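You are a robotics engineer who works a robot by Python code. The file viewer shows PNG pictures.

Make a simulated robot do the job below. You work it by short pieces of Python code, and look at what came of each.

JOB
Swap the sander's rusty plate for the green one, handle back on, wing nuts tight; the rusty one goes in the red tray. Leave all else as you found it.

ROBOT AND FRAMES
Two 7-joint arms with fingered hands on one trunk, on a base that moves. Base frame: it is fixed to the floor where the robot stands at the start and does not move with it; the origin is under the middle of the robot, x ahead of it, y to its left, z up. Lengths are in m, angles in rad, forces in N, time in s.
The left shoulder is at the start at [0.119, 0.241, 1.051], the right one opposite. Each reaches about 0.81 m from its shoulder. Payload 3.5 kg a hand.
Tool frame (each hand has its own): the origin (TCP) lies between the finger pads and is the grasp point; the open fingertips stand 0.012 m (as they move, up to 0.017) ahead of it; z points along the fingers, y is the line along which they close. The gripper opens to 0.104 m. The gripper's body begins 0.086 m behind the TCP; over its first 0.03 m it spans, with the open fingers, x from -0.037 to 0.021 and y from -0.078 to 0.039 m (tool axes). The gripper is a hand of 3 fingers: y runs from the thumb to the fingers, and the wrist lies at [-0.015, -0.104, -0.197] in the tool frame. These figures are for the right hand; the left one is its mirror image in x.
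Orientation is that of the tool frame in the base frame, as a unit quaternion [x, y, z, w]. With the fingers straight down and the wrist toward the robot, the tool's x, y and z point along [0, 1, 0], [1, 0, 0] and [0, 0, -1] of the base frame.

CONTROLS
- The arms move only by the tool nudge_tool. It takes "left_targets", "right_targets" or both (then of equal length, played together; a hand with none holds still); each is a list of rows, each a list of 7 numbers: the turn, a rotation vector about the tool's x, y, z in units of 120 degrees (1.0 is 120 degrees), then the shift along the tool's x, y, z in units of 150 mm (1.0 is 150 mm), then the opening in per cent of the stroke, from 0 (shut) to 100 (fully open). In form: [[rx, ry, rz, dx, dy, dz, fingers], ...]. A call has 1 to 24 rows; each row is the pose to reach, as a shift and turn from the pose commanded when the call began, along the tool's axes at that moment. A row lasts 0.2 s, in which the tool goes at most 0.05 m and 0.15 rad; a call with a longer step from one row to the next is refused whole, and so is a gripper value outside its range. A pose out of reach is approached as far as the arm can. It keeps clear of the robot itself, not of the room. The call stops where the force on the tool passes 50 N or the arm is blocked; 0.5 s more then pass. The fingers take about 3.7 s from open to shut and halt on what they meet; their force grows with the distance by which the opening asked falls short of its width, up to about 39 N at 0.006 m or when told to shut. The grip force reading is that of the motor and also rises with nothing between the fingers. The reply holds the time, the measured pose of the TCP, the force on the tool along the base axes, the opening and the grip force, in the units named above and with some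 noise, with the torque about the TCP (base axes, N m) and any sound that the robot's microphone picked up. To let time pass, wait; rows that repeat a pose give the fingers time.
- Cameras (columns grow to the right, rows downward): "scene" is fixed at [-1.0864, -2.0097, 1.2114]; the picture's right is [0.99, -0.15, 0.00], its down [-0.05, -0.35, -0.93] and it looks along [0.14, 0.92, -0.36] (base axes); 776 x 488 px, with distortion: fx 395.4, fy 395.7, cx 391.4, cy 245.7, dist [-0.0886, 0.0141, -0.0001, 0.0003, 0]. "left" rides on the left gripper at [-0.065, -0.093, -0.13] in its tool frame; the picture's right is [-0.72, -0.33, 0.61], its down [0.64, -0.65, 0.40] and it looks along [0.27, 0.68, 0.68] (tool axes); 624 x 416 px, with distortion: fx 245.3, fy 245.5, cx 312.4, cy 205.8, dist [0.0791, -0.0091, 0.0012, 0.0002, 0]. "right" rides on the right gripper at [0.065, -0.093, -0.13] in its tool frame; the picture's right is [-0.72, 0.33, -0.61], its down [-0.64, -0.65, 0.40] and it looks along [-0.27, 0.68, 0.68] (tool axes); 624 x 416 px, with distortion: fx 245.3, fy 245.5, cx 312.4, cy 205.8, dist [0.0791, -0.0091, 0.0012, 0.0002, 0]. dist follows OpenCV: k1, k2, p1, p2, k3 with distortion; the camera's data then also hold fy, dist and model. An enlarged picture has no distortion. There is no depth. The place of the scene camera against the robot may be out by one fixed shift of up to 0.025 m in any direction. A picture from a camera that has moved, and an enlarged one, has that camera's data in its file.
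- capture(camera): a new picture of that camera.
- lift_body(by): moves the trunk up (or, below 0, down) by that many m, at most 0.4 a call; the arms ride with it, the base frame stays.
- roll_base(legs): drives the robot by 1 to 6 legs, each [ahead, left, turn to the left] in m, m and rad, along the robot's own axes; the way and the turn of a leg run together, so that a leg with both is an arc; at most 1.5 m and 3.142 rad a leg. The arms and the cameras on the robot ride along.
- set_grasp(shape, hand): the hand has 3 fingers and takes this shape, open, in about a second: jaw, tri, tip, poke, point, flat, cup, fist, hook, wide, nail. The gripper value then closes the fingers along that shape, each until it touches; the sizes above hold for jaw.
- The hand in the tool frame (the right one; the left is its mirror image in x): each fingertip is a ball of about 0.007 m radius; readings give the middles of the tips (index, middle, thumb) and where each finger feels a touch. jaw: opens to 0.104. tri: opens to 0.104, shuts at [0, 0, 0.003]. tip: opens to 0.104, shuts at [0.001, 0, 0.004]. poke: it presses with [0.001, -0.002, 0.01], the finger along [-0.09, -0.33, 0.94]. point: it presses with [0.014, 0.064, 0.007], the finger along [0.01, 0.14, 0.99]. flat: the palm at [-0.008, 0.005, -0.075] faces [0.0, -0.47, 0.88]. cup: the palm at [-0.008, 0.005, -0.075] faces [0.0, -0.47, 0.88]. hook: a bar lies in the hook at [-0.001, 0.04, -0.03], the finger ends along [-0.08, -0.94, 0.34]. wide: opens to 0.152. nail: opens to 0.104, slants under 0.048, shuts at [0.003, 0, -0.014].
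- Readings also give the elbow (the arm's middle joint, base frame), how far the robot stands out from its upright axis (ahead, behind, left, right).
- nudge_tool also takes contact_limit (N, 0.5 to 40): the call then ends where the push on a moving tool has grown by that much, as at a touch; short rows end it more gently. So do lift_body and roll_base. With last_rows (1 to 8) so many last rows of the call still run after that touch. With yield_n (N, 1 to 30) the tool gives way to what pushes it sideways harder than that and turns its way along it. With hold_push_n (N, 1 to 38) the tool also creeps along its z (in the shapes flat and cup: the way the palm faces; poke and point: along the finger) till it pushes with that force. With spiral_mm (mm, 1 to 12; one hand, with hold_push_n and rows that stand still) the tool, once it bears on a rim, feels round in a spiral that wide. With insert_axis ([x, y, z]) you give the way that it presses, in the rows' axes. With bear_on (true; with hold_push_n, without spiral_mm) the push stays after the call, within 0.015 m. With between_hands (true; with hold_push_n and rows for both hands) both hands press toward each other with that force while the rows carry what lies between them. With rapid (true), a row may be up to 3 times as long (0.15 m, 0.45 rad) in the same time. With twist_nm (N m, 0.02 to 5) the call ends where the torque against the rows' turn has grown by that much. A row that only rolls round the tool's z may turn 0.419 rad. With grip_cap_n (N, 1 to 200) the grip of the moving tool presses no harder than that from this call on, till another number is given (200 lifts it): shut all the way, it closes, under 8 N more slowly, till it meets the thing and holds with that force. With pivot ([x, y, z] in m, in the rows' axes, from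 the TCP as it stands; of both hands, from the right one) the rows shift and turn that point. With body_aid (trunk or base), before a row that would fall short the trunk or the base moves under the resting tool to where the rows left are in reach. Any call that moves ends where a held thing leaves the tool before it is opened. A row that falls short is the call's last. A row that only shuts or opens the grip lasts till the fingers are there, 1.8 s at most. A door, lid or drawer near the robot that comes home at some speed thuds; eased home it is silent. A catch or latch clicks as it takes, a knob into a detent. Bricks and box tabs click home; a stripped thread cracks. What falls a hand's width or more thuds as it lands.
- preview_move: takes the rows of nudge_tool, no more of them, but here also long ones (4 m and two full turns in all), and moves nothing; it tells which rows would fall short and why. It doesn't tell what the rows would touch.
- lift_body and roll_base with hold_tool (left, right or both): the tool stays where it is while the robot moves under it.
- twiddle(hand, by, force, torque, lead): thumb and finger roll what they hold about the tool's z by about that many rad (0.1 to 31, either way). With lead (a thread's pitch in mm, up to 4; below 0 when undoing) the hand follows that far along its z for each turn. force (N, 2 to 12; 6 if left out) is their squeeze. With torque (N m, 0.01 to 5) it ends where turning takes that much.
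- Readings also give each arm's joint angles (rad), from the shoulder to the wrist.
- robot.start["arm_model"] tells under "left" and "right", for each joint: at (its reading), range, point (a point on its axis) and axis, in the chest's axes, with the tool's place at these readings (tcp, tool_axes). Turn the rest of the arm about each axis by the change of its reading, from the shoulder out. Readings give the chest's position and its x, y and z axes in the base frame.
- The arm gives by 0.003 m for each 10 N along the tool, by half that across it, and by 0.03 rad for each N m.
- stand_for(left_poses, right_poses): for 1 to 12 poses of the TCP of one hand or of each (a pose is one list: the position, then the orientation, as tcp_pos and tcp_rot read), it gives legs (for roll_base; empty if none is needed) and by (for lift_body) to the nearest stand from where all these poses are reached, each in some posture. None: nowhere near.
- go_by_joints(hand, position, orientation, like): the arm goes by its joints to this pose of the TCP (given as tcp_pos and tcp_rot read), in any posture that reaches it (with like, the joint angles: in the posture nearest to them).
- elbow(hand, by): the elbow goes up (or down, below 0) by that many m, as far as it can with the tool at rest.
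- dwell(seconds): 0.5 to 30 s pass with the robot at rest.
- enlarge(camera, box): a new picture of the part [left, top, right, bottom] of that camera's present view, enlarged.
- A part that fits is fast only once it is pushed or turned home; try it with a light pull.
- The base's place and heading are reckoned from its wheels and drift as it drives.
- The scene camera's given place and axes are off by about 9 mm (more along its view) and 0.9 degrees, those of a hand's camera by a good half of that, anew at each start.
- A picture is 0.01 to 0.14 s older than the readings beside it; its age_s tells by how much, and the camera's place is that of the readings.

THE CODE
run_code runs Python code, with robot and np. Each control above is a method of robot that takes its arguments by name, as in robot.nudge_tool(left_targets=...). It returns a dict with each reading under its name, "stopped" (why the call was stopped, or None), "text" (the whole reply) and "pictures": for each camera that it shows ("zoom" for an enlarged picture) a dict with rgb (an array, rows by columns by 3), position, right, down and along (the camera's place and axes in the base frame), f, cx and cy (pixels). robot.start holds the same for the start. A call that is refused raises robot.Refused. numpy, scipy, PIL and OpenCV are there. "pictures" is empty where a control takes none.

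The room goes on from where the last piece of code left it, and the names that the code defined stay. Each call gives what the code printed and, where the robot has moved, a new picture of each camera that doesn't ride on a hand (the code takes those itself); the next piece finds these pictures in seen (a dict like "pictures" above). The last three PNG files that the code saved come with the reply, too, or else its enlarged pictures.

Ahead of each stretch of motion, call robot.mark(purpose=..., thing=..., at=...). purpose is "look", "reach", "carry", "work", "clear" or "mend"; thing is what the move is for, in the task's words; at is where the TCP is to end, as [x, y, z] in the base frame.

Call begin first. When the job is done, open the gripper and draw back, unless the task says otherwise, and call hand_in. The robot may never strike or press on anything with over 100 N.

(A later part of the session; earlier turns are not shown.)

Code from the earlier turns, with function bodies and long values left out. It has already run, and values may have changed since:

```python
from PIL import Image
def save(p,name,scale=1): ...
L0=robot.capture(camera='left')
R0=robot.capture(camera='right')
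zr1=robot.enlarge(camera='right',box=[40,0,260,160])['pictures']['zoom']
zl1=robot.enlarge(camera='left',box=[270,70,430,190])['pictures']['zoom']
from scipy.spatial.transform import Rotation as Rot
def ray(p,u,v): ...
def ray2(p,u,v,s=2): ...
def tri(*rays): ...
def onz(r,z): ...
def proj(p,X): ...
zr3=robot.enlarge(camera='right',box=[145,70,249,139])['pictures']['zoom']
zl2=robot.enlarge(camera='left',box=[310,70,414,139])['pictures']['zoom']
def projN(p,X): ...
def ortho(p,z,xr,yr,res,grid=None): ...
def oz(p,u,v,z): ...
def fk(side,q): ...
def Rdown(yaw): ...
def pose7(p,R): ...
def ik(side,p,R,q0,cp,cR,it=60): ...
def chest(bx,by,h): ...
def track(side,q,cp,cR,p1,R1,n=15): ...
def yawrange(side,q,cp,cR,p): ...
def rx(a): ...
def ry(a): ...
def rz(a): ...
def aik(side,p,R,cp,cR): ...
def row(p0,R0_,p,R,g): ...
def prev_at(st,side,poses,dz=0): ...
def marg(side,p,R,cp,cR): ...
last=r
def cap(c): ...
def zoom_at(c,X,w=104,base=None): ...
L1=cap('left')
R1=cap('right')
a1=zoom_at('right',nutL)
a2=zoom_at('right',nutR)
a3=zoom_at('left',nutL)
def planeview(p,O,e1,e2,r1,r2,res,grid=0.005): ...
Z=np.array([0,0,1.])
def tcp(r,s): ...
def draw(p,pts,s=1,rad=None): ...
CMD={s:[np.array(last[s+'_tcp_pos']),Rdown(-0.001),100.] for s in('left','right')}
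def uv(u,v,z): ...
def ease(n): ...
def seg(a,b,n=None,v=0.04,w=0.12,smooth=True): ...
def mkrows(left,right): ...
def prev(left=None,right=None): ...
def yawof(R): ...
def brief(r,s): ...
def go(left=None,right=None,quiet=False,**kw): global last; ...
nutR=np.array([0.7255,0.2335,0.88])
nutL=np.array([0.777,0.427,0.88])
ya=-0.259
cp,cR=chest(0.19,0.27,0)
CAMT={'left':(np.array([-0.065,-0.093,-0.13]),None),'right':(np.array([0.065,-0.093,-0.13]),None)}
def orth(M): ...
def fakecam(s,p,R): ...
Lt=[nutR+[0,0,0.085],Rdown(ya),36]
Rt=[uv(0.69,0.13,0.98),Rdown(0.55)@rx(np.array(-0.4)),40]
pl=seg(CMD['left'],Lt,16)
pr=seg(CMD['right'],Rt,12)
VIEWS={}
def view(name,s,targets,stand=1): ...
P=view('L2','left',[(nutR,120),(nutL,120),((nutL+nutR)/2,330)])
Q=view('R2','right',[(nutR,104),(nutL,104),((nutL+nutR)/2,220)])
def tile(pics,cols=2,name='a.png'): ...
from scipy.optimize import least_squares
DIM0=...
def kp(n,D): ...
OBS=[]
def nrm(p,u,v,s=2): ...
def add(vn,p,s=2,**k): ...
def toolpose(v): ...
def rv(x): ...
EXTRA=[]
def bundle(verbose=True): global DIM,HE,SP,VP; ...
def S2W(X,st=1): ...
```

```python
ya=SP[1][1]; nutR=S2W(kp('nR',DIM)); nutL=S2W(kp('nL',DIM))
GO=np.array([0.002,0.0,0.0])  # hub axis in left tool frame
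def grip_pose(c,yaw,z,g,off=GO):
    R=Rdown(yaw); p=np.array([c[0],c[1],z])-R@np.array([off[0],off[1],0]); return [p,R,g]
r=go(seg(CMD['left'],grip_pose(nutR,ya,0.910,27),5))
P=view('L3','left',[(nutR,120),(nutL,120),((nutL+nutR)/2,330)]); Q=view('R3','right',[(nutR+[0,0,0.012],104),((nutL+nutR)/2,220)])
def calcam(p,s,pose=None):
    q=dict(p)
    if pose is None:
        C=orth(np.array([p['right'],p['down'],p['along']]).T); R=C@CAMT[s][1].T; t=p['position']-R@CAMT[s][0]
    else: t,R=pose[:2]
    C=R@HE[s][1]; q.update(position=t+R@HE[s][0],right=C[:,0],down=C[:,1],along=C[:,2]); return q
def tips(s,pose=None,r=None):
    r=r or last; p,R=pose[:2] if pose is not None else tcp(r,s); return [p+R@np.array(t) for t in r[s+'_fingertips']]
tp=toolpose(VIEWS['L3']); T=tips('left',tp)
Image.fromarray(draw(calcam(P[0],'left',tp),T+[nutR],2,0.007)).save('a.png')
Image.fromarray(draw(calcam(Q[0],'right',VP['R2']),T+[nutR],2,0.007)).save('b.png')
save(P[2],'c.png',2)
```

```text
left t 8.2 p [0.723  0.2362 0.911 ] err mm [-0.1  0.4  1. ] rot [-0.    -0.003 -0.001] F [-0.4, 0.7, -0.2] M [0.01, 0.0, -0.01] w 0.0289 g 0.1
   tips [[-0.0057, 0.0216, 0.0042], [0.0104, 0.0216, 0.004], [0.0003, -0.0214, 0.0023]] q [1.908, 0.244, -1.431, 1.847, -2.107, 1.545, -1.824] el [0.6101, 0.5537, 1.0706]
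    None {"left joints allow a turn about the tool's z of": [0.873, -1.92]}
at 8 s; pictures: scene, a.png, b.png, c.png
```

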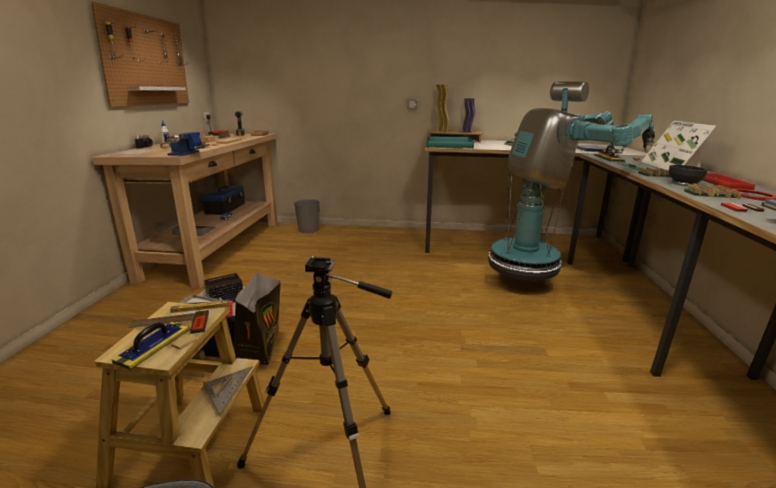

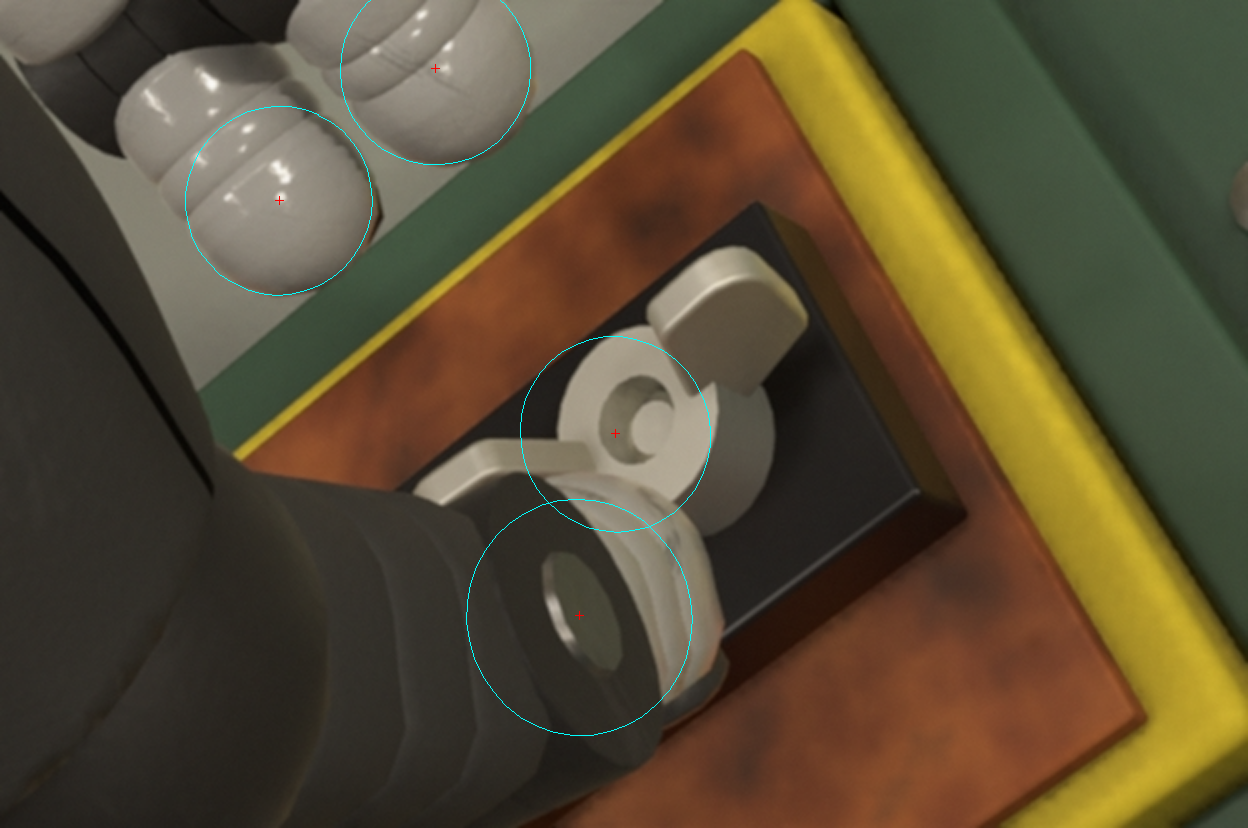

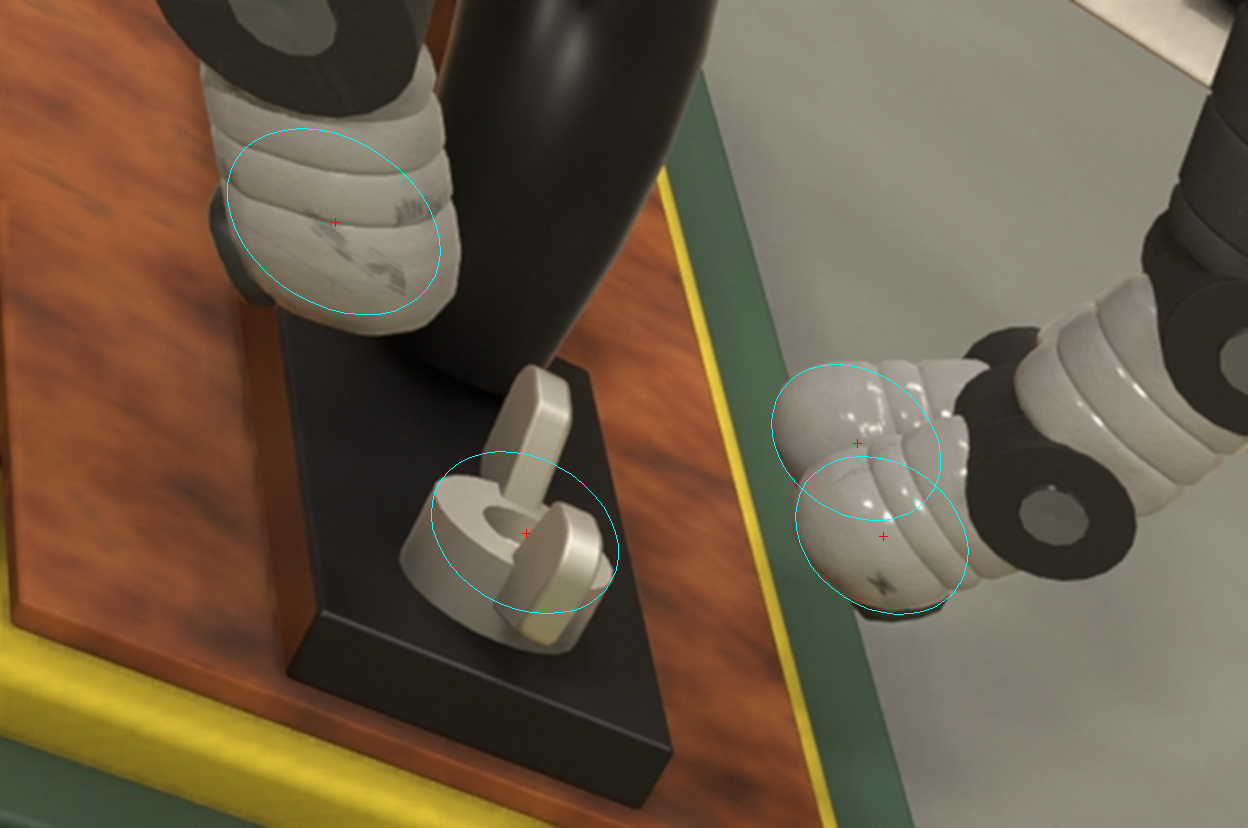

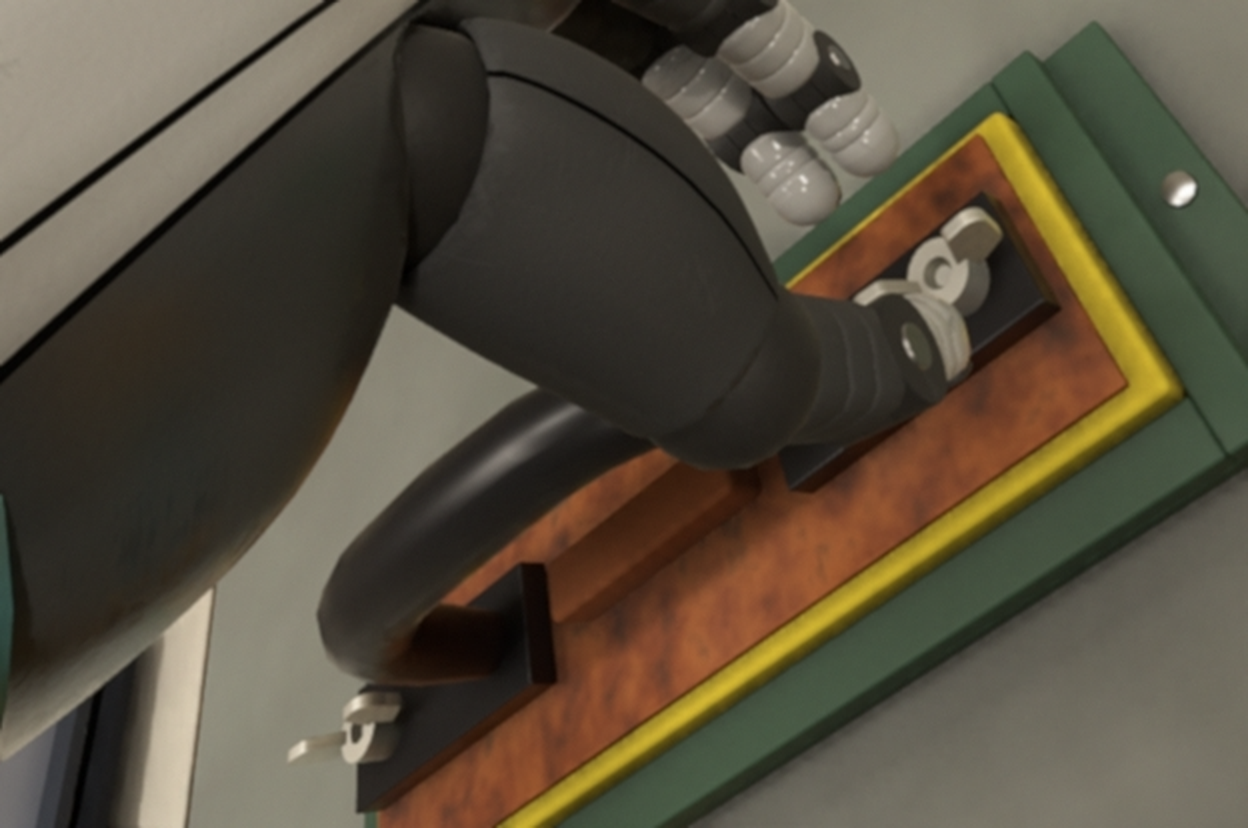

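```python
add('L3',P[0],nR=(637,419),fRn=(916,491),fRf=(757,202),pRn=(1141,715),pRf=(744,49))
add('L3',P[2],nL=(355,733),fLin=(524,564),jRf=(1093,21),wRf=(1026,52),sR=(1179,189),pRn=(1125,383))
def tipobs(vcam,vhand,p,k,uvp,s=2):
    m=nrm(p,*uvp,s); t=np.array(VIEWS[vhand]['read'][VIEWS[vhand]['side']+'_fingertips'][k]); sd=VIEWS[vcam]['side']
    def g(D,he,sp,vp):
        X=vp[vhand][0]+vp[vhand][1]@t; c=vp[vcam][0]+vp[vcam][1]@he[sd][0]; X=(vp[vcam][1]@he[sd][1]).T@(X-c)
        return (X[:2]-m*X[2])/0.0007
    EXTRA.append(g)
tipobs('L3','L3',P[0],0,(438,70));tipobs('L3','L3',P[0],1,(281,201));tipobs('R2','L3',Q[0],0,(883,536));tipobs('R2','L3',Q[0],1,(857,441))
bundle(); ya=SP[1][1]; nutR=S2W(kp('nR',DIM)); nutL=S2W(kp('nL',DIM)); print(nutR,nutL)
TILT=0.06
def gp(c,yaw,g,dz=0,off=None):
    # c: hub top centre, which is to lie at off in the left tool frame
    off=np.array([0.002,0.0018,0.0042]) if off is None else off
    R=Rdown(yaw)@rx(np.array(-TILT)); return [np.array(c)+[0,0,dz]-R@off,R,g]
print(gp(nutR,ya,27))
```

```text
rms 1.3414741476809162 [('R0', 'fRnb', array([-2.3,  1.9])), ('L0', 'fLin', array([-2.8,  0.5])), ('L1', 'fLnb', array([1.6, 2.1])), ('R2', 'fRnb', array([-0.6,  3. ])), ('R2', 'fRfb', array([-2.6,  1.7])), ('L3', 'fLin', array([ 0.7, 14.6]))]
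{'fw': np.float64(13.59), 'fo': np.float64(110.63), 'fi': np.float64(42.26), 'fh': np.float64(8.07), 'nh': np.float64(8.25), 's': np.float64(97.01), 'pw': np.float64(31.8), 'pl': np.float64(113.82), 'sl': np.float64(140.49), 'js': np.float64(-15.83), 'jw': np.float64(48.05), 'jl': np.float64(148.11), 'j0': np.float64(-17.29), 'wl': np.float64(132.04), 'j1': np.float64(-9.13), 'jb': np.float64(-0.03), 'ja': np.float64(0.08)}
HE L [-0.0016 -0.0025 -0.0042  0.0015 -0.0059  0.0075] [0.0007 0.0006 0.0008 0.0022 0.0017 0.002 ]
HE R [-0.0011  0.0012  0.003  -0.0083  0.0012 -0.0004] [0.001  0.001  0.0011 0.0024 0.0019 0.0023]
{0: (array([0.7461, 0.3333, 0.8717]), np.float64(-0.25691578110195956)), 1: (array([0.7477, 0.3306, 0.8717]), np.float64(-0.25972619730634))} [0.0008 0.0012 0.0011 0.0028 0.0007 0.0007 0.002 ]
L0 [-0.0001  0.0001 -0.     -0.0004  0.0005  0.0007]
L1 [-0.0001  0.0001  0.0001  0.0001 -0.0003  0.0005]
L2 [-0.0001 -0.001  -0.0001  0.0002 -0.     -0.001 ]
L3 [ 0.0003  0.0009  0.0002 -0.0005  0.0001 -0.0009]
R0 [ 0.0001 -0.0001  0.0003  0.0003 -0.0008 -0.0009]
R1 [-0.0002 -0.0002 -0.0003 -0.0009  0.0004 -0.    ]
R2 [ 0.      0.0003 -0.0001  0.0005 -0.0003  0.0012]
[0.7228 0.2368 0.888 ] [0.7726 0.4243 0.888 ]
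[array([0.7203, 0.2354, 0.8921]), array([[ 0.2568,  0.9647,  0.058 ],
       [ 0.9665, -0.2564, -0.0154],
       [ 0.    ,  0.06  , -0.9982]]), 27]
at 8 s; pictures: none, as the robot has not moved
```

```python
OBS[:]=[o if not(o[0]=='L3' and o[1]=='fLin') else ('L3','fLif',o[2],o[3]) for o in OBS]
r=go(seg(CMD['left'],gp(nutR,ya,24,-0.001),4),contact_limit=5)
if not r['stopped']:
    r=go([gp(nutR,ya,0,-0.001)]*3,grip_cap_n=25); print(r['text'])
def look2(X,name='a.png',wl=120,wr=104,s=1):
    global ZL,ZR
    ZL=zoom_at('left',X,wl); ZR=zoom_at('right',X,wr)
    if s==1: tile([ZL,ZR],2,name)
    else: save(ZL,'a.png',2); save(ZR,'b.png',2)
look2(nutR,s=2)
```

```text
left t 9.5 p [0.719  0.2348 0.8924] err mm [-1.3 -0.6  1.3] rot [-0.002 -0.001 -0.001] F [0.5, -0.2, 0.0] M [-0.01, 0.03, -0.01] w 0.0269 g 0.2
   tips [[-0.0057, 0.0186, 0.0034], [0.0107, 0.0199, 0.0049], [-0.0003, -0.0203, 0.0028]] q [1.874, 0.257, -1.48, 1.922, -2.217, 1.529, -1.749] el [0.6089, 0.5599, 1.0587]
    None {"left joints allow a turn about the tool's z of": [0.873, -2.094]}
left t 11.8 p [0.7191 0.2364 0.896 ] err mm [-1.2  1.   4.9] rot [-0.003 -0.007 -0.   ] F [-1.5, 2.6, 6.1] M [0.05, -0.01, -0.01] w 0.0029 g 24.7
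   tips [[-0.0094, 0.0063, 0.0034], [0.0108, 0.0085, 0.0036], [-0.0051, -0.0032, 0.0014]] q [1.88, 0.257, -1.477, 1.92, -2.213, 1.531, -1.752] el [0.6091, 0.5601, 1.0599]
    None {'left_mean force': [-0.07, -0.46, 2.02], 'left_touch': [[-0.0089, 0.0021, 0.0019], [0.0089, 0.0054, 0.0059], [-0.0042, -0.0011, 0.0028]], "left joints allow a turn about the tool's z of": [0.873, -2.094]}
clock: 11.8
left_tcp_pos: [0.7191, 0.2364, 0.896]
left_tcp_rot: [0.792, 0.609, 0.02, 0.027]
left_force: [-1.5, 2.6, 6.1]
left_mean force: [-0.07, -0.46, 2.02]
left_moment: [0.05, -0.01, -0.01]
left_gripper_width: 0.0029
left_grasp_force: 24.7
left_shape: jaw
left_fingertips: [[-0.0094, 0.0063, 0.0034], [0.0108, 0.0085, 0.0036], [-0.0051, -0.0032, 0.0014]]
left_touch: [[-0.0089, 0.0021, 0.0019], [0.0089, 0.0054, 0.0059], [-0.0042, -0.0011, 0.0028]]
left_joint angles: [1.88, 0.257, -1.477, 1.92, -2.213, 1.531, -1.752]
left_elbow: [0.6091, 0.5601, 1.0599]
right_tcp_pos: [0.7003, -0.0349, 0.9783]
right_tcp_rot: [0.483, 0.853, 0.172, 0.099]
right_force: [-0.3, -0.1, 0.1]
right_mean force: [0.07, -0.06, 0.06]
right_moment: [0.01, -0.02, -0.01]
right_gripper_width: 0.0421
right_grasp_force: 0.0
right_shape: jaw
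right_fingertips: [[0.0065, 0.028, 0.0037], [-0.0114, 0.0279, 0.0042], [-0.0001, -0.0286, 0.003]]
right_joint angles: [1.892, 1.614, -1.346, 2.225, -1.524, 0.742, -3.014]
right_elbow: [0.3212, -0.2738, 1.0556]
left joints allow a turn about the tool's z of: [0.873, -2.094]
trunk travel left (down, up): [-0.149, 0.605]
robot x, y, heading: [0.1904, 0.2676, -0.004]
stands out: [0.58, 0.24, 0.344, 0.607]
chest position: [0.289, 0.2694, 1.0553]
chest axes: [[0.9604, -0.0015, -0.2787], [0.0014, 1.0, -0.0003], [0.2787, -0.0002, 0.9604]]
at 12 s; pictures: scene, a.png, b.png
```

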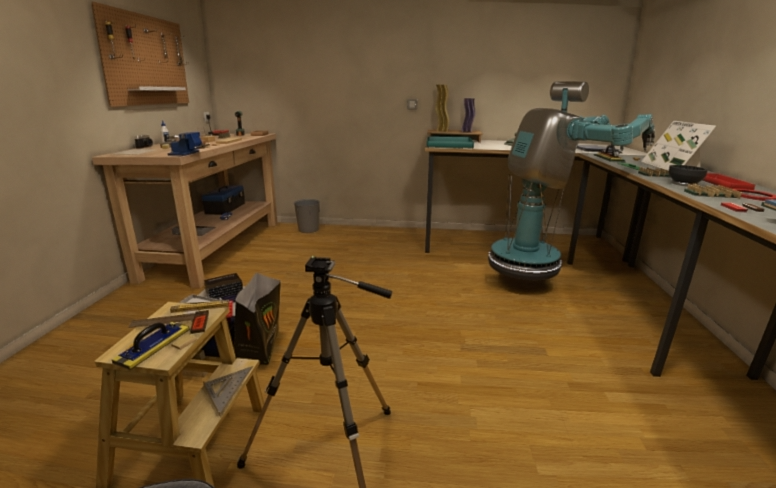

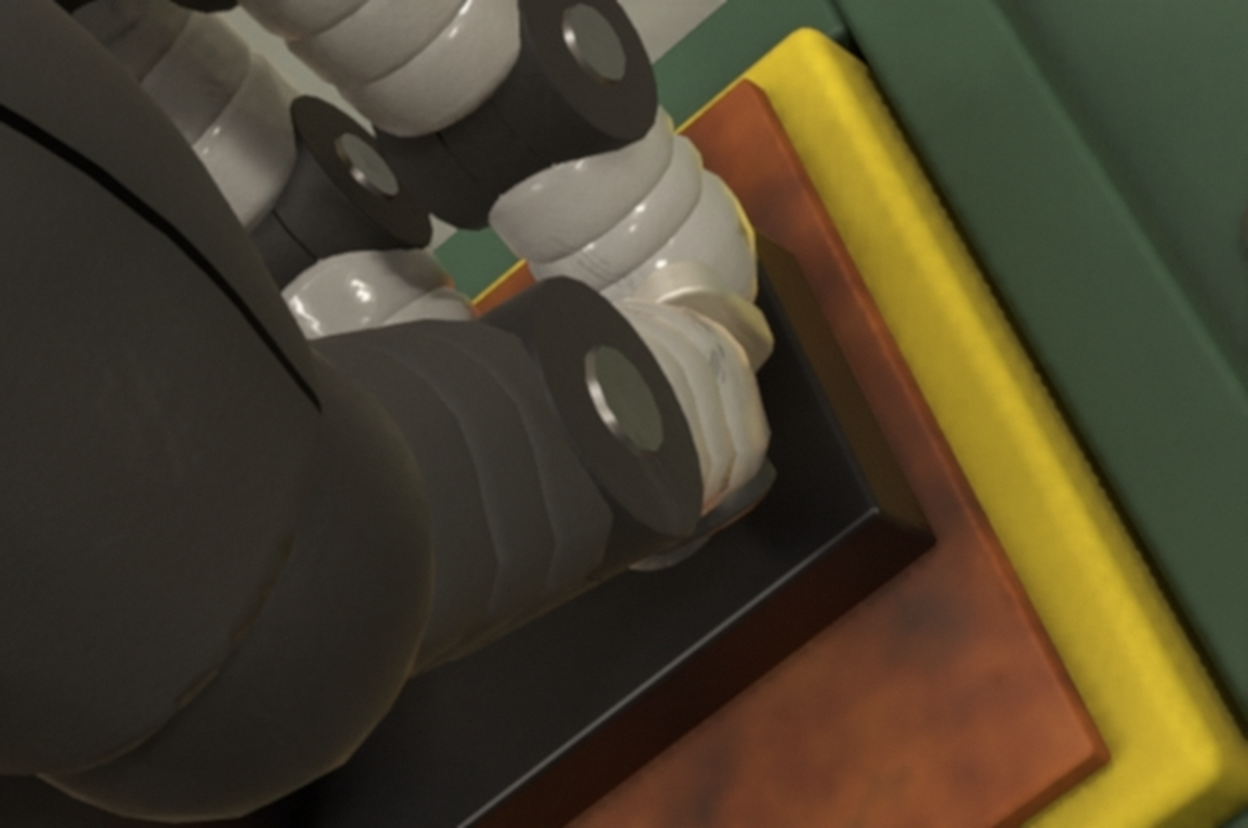

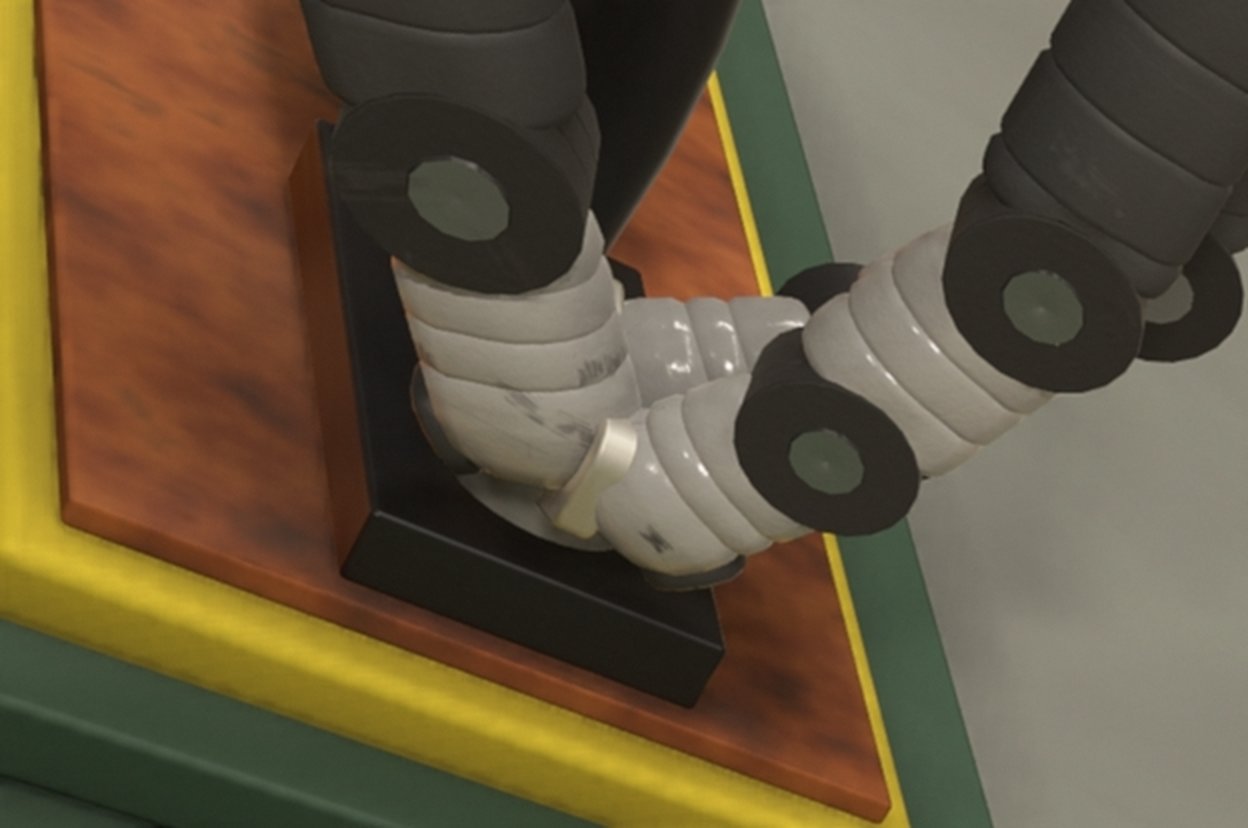

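```python
robot.mark(purpose='work',thing='right wing nut (loosen)',at=list(map(float,CMD['left'][0])))
ims=[]
for a in(0.12,0.24,0.36,0.5):
    r=go([gp(nutR,ya+a,0,-0.001)]); ims+= [zoom_at('left',nutR,120),zoom_at('right',nutR)]
    if r['stopped'] or abs(r['left_moment'][2])>1.0: break
tile(ims[:4],2,'a.png'); tile(ims[4:] or ims,2,'b.png')
```

```text
left t 12.4 p [0.7191 0.2348 0.8975] err mm [-1.4 -0.3  6.4] rot [ 0.002 -0.01  -0.009] F [-0.7, -0.4, 5.5] M [0.12, -0.04, -0.01] w 0.0037 g 25.3
   tips [[-0.0055, 0.0074, 0.0035], [0.0118, 0.0083, 0.0031], [-0.0049, -0.0041, 0.0012]] q [1.888, 0.213, -1.485, 1.899, -2.224, 1.614, -1.644] el [0.611, 0.5441, 1.0623]
    None {'left_touch': [[-0.0047, 0.0034, 0.0049], [0.0093, 0.0051, 0.0081], [-0.0039, -0.0008, 0.0019]], "left joints allow a turn about the tool's z of": [1.047, -1.92]}
left t 13.0 p [0.7212 0.2339 0.8955] err mm [ 0.5 -1.   4.4] rot [ 0.002 -0.009 -0.007] F [-2.3, 0.9, 4.9] M [0.06, -0.06, 0.0] w 0.0037 g 25.7
   tips [[-0.0055, 0.0074, 0.0035], [0.0118, 0.0083, 0.0031], [-0.0049, -0.0041, 0.0012]] q [1.894, 0.166, -1.491, 1.866, -2.225, 1.698, -1.538] el [0.612, 0.5298, 1.0643]
    None {'left_touch': [[-0.0048, 0.0032, 0.0042], [0.0088, 0.0048, 0.008], [-0.0036, -0.0008, 0.0013]], "left joints allow a turn about the tool's z of": [1.047, -1.745]}
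left t 13.5 p [0.7203 0.2347 0.8958] err mm [-0.7  0.1  4.7] rot [-0.006 -0.003 -0.001] F [-1.7, -0.1, 5.8] M [0.14, -0.08, 0.01] w 0.0037 g 24.7
   tips [[-0.0055, 0.0074, 0.0035], [0.0118, 0.0083, 0.0031], [-0.0042, -0.0044, 0.0014]] q [1.908, 0.122, -1.506, 1.82, -2.201, 1.759, -1.431] el [0.6121, 0.5144, 1.0687]
    None {'left_touch': [[-0.0052, 0.003, 0.004], [0.0092, 0.0048, 0.0075], [-0.0044, -0.0014, 0.0018]], "left joints allow a turn about the tool's z of": [1.222, -1.571]}
left t 14.2 p [0.7208 0.2344 0.8958] err mm [-0.5  0.   4.7] rot [ 0.002 -0.002 -0.01 ] F [-2.0, -0.4, 8.1] M [0.14, -0.03, -0.05] w 0.0037 g 24.4
   tips [[-0.0055, 0.0074, 0.0035], [0.0118, 0.0083, 0.0031], [-0.0039, -0.0049, 0.0006]] q [1.988, 0.068, -1.583, 1.759, -2.114, 1.778, -1.281] el [0.6091, 0.4997, 1.092]
    None {'left_touch': [[-0.0053, 0.0036, 0.004], [0.0092, 0.0055, 0.0087], [-0.0038, -0.0009, 0.002]], "left joints allow a turn about the tool's z of": [1.396, -1.396]}
at 14 s; pictures: scene, a.png, b.png
```

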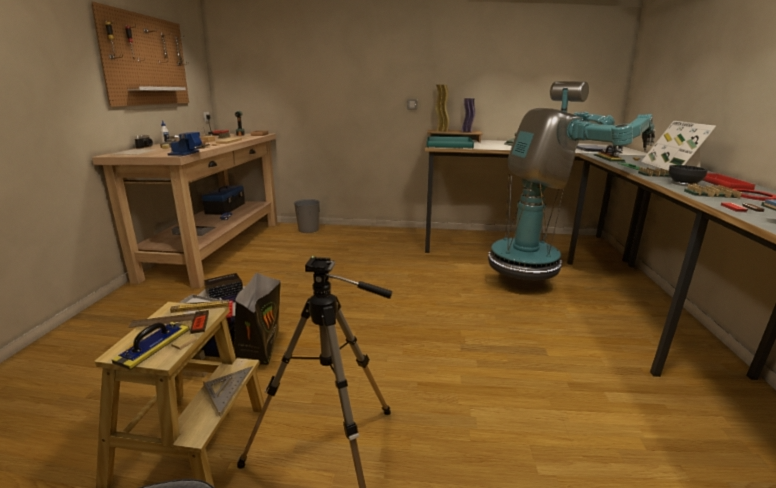

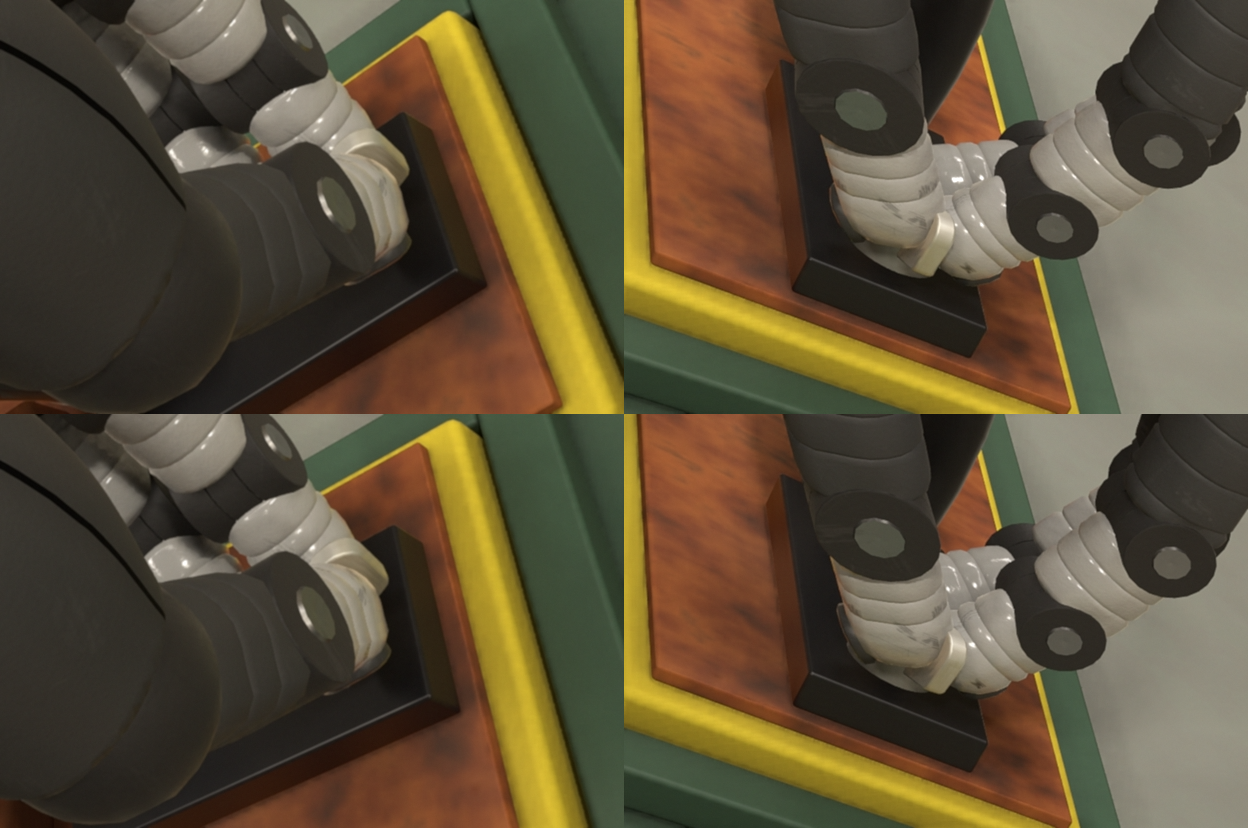

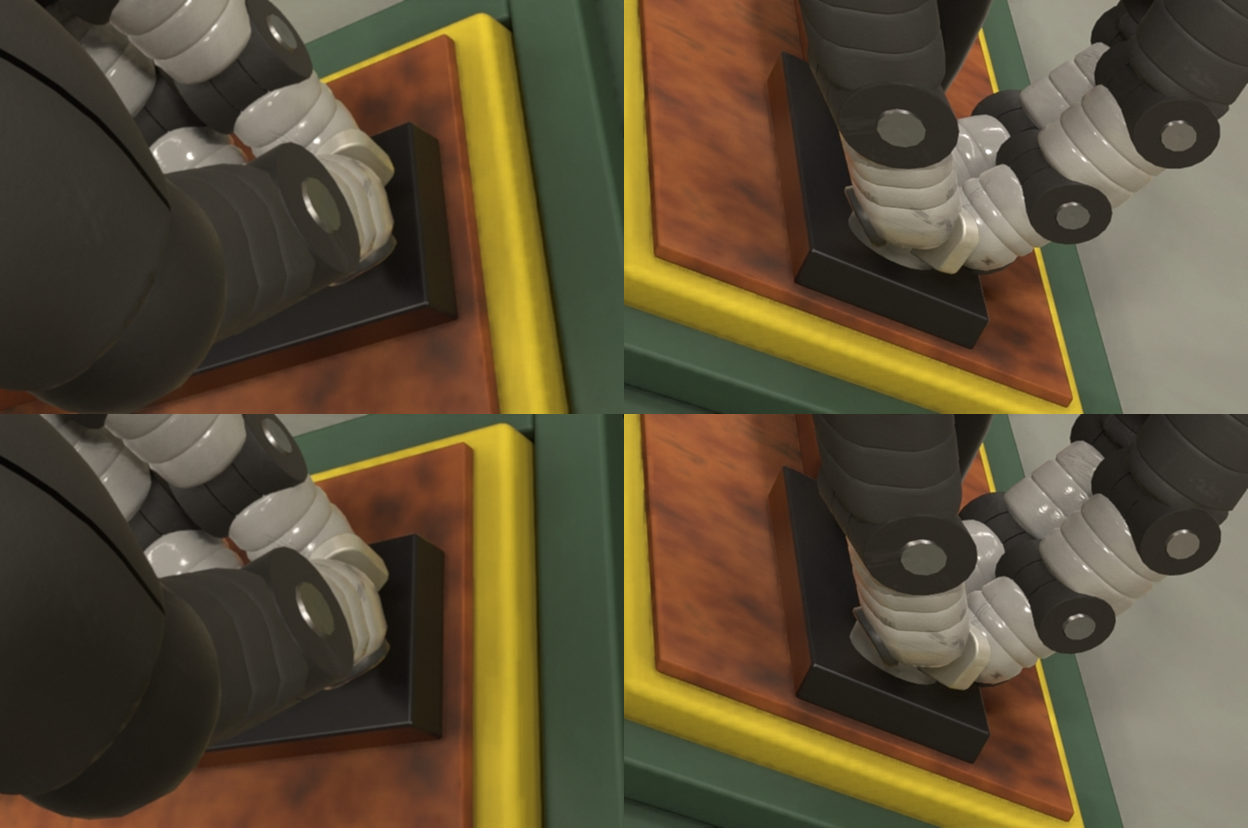

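```python
GSP=38; THUMB=np.array([0.0003,-0.0272,0.0026])
def spinpose(c,phi,yaw,h=0.0065,Rr=0.0155):
    # c hub top centre; phi polar angle of the thumb in the sander frame
    R=Rdown(yaw)@rx(np.array(-TILT)); t=np.array(c)+[Rr*np.cos(phi+ya),Rr*np.sin(phi+ya),h]
    return [t-R@THUMB,R,GSP]
D2=np.pi/180
r=go([gp(nutR,ya+0.5,GSP,0.003)]*1+[gp(nutR,ya+0.5,GSP,0.003)]*4)
look2(nutR)
```

```text
left t 15.6 p [0.7209 0.2341 0.8972] err mm [-0.4 -0.3  2.1] rot [0.001 0.    0.002] F [0.5, -0.1, -0.3] M [-0.05, 0.0, -0.01] w 0.0381 g 0.1
   tips [[-0.0057, 0.0265, 0.0034], [0.0121, 0.027, 0.0034], [0.0, -0.0271, 0.0029]] q [2.016, 0.065, -1.604, 1.758, -2.082, 1.761, -1.262] el [0.6093, 0.5015, 1.0972]
    None {'left_mean force': [-0.01, -0.23, 0.18], "left joints allow a turn about the tool's z of": [1.396, -1.396]}
at 16 s; pictures: scene, a.png
```

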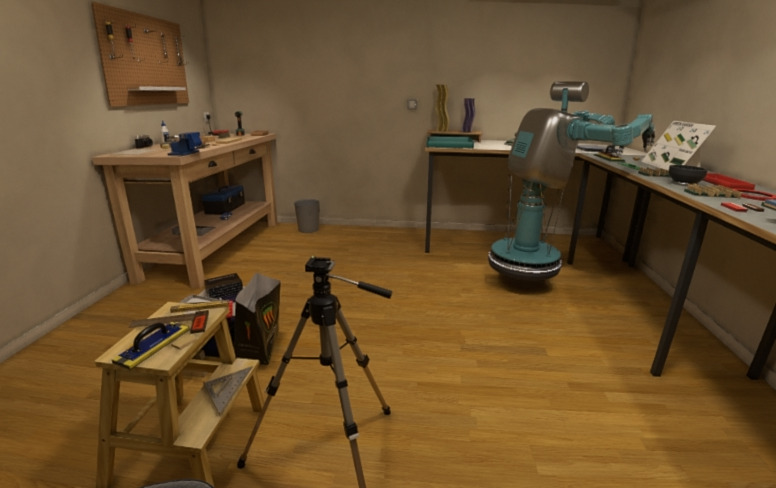

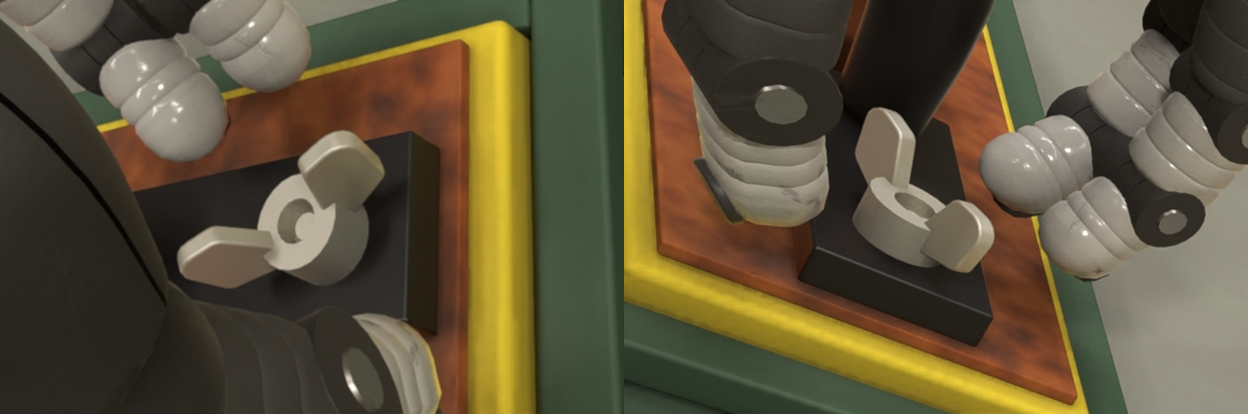

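```python
CMD['left'][0]=CMD['left'][0]+[-0.0004,0.0001,0.0015]
VIEWS['L4']=dict(side='left',stand=1,read=last,cmd=[CMD['left'][0].copy(),CMD['left'][1].copy()],pics=[ZL,zoom_at('left',nutR,300)])
ph=np.linspace(-150,52,9)
path=[spinpose(nutR,f*D2,ya+max(0,0.5-0.125*(i+1))) for i,f in enumerate(ph)]
r=go(path,contact_limit=8)
look2(nutR,s=2)
```

```text
left t 19.0 p [0.7629 0.2376 0.8995] err mm [ 1.7 -1.4  0.7] rot [-0.005 -0.004 -0.   ] F [2.3, -2.4, 1.3] M [0.01, 0.04, 0.05] w 0.0385 g 0.0
   tips [[-0.0057, 0.0265, 0.0034], [0.0107, 0.0276, 0.0033], [0.0018, -0.0241, 0.0017]] q [1.995, 0.26, -1.6, 1.761, -2.121, 1.339, -1.81] el [0.606, 0.5574, 1.0906]
    None {'left_touch': [None, None, [0.0022, -0.0349, -0.0019]], "left joints allow a turn about the tool's z of": [0.698, -1.745]}
at 19 s; pictures: scene, a.png, b.png
```

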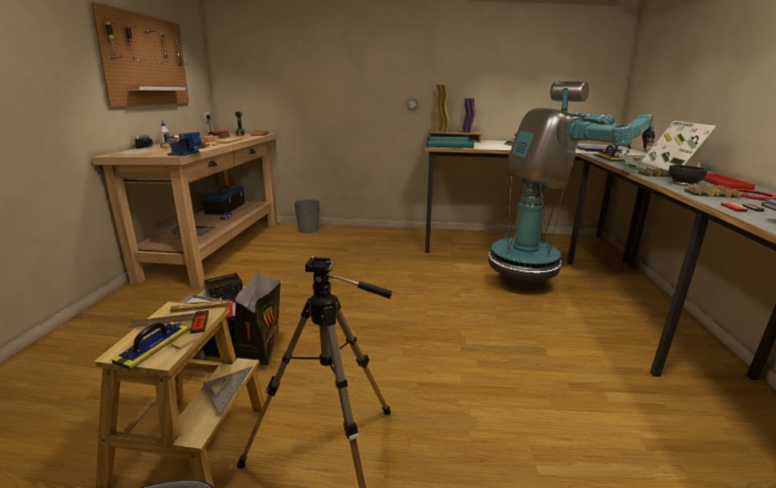

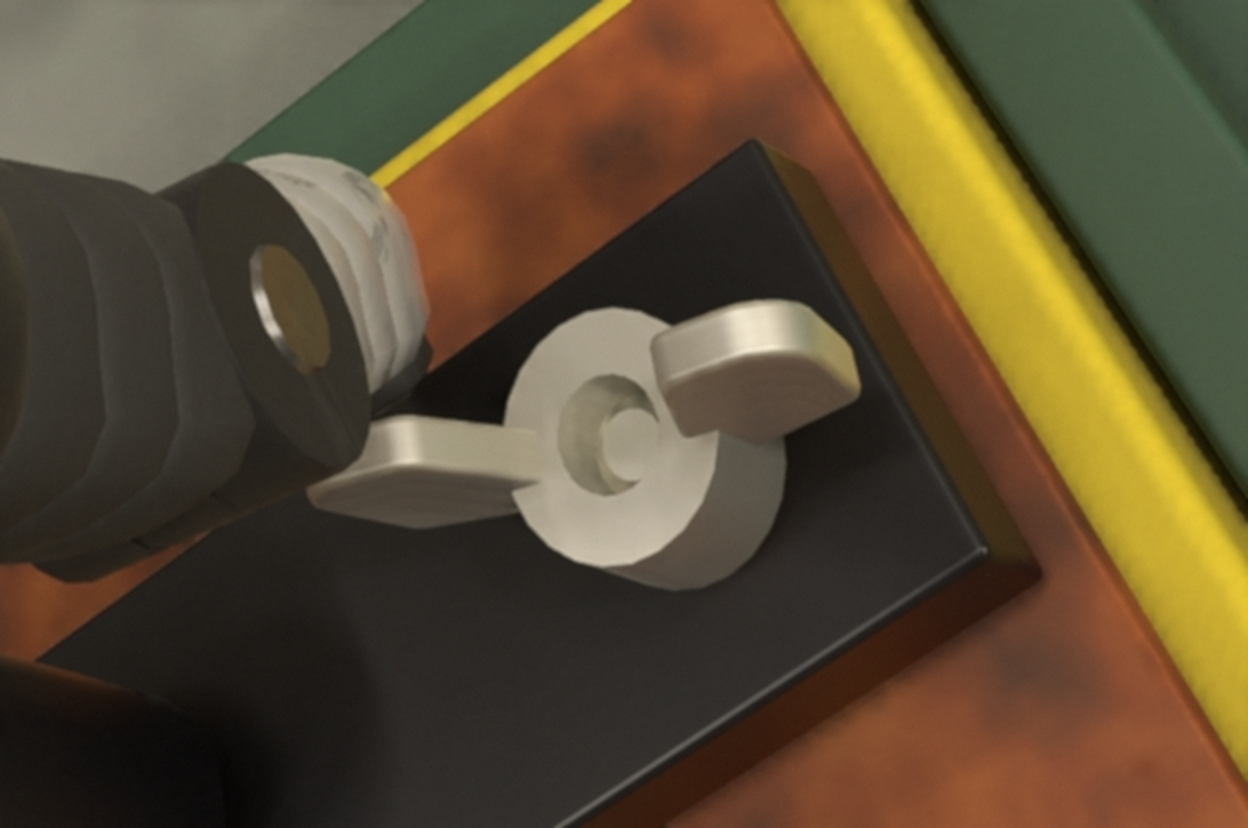

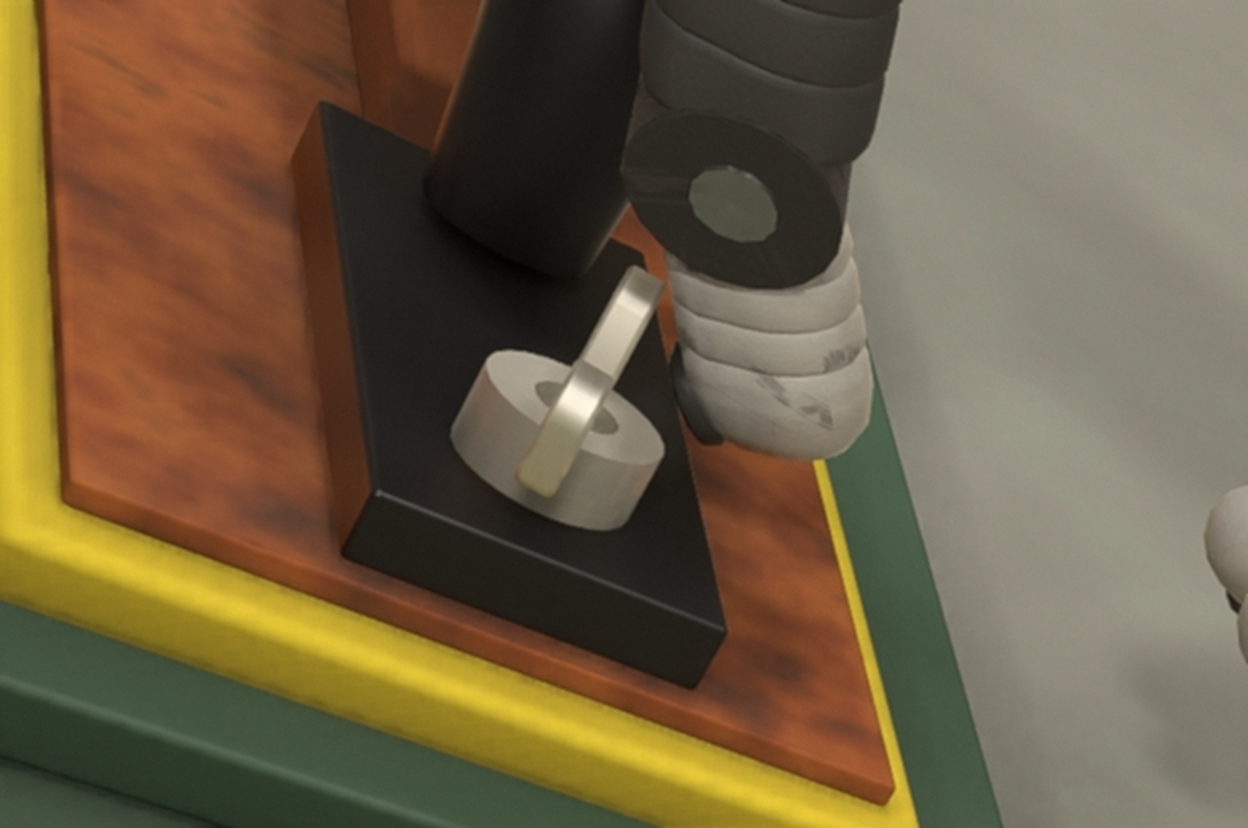

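```python
def curpose(s,p):
    return toolpose(dict(side=s,pics=[p],read=last,cmd=CMD[s]))
def fixcam(p,s,st=1,sc=2,pose=None,**k):
    q=calcam(p,s,pose if pose is not None else curpose(s,p))
    def f(x):
        q2=dict(q); q2['position']=q['position']+x
        return np.r_[np.concatenate([((proj(q2,S2W(kp(n,DIM),st))+0.5)*sc-0.5-np.array(m))/1.5 for n,m in k.items()]),x/0.001]
    r=least_squares(f,np.zeros(3),x_scale=0.001); q['position']=q['position']+r.x; print('cam shift mm',r.x*1000,'res',r.fun[:-3]*1.5)
    return q
def W2S(X,st=1): return rz(np.array(SP[st][1])).T@(np.array(X)-SP[st][0])
def rise(q,uvp,c,sc=2):
    X,e=tri(ray2(q,*uvp,sc),(c,Z)); return round((X[2]-c[2])*1000,2),round(e.sum()*1000,2)
q=fixcam(ZL,'left',fRn=(983,548),fRf=(753,139)); print(rise(q,(609,434),nutR),'stud',rise(q,(633,445),nutR))
q=fixcam(P[0],'left',pose=VP['L3'],fRn=(916,491),fRf=(757,202)); print(rise(q,(637,419),nutR),'stud',rise(q,(654,428),nutR))
q=fixcam(ZR,'right',pose=VP['R2'],fRn=(377,491),fRf=(725,631),fRin=(321,101)); print(rise(q,(577,407),nutR))
```

```text
cam shift mm [ 0.2176 -0.2678 -0.3707] res [ 0.9369 -0.8641 -1.0257  0.9654]
(np.float64(-0.16), np.float64(0.35)) stud (np.float64(-2.97), np.float64(0.41))
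cam shift mm [-0.2005 -0.0424  0.1599] res [ 1.3827 -0.4137 -1.519   0.4548]
(np.float64(-0.11), np.float64(0.01)) stud (np.float64(-2.47), np.float64(0.08))
cam shift mm [ 0.403  -0.283  -0.3215] res [-0.6293  1.4108 -0.4829 -0.8139  1.2262 -0.6465]
(np.float64(0.43), np.float64(0.28))
at 19 s; pictures: none, as the robot has not moved
```

```python
def spin(c,f0,f1,yaw=None,step=30,Rr=0.0145,h=0.0065,lim=10,zof=lambda f:(f+115)/360*0.001,**kw):
    n=int(np.ceil(abs(f1-f0)/step)); ph=np.linspace(f0,f1,n+1)[1:]
    for i in range(0,n,24):
        r=go([spinpose(c+[0,0,zof(f)],f*D2,ya if yaw is None else yaw,h,Rr) for f in ph[i:i+24]],**({'contact_limit':lim} if lim else {}),**kw)
        if r['stopped']: break
    return r
r=spin(nutR,52,772)
look2(nutR,s=2)
```

```text
left t 27.1 p [0.7615 0.239  0.9017] err mm [1.1 0.6 0.5] rot [-0.006 -0.006  0.001] F [2.3, -2.6, 2.2] M [0.01, 0.04, 0.05] w 0.0385 g 0.1
   tips [[-0.0057, 0.0265, 0.0034], [0.0107, 0.0276, 0.0033], [0.0011, -0.025, 0.0035]] q [1.998, 0.26, -1.595, 1.766, -2.117, 1.346, -1.808] el [0.6066, 0.5596, 1.0914]
    None {'left_touch': [None, None, [0.0018, -0.0355, -0.0011]], "left joints allow a turn about the tool's z of": [0.698, -1.745]}
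at 27 s; pictures: scene, a.png, b.png
```

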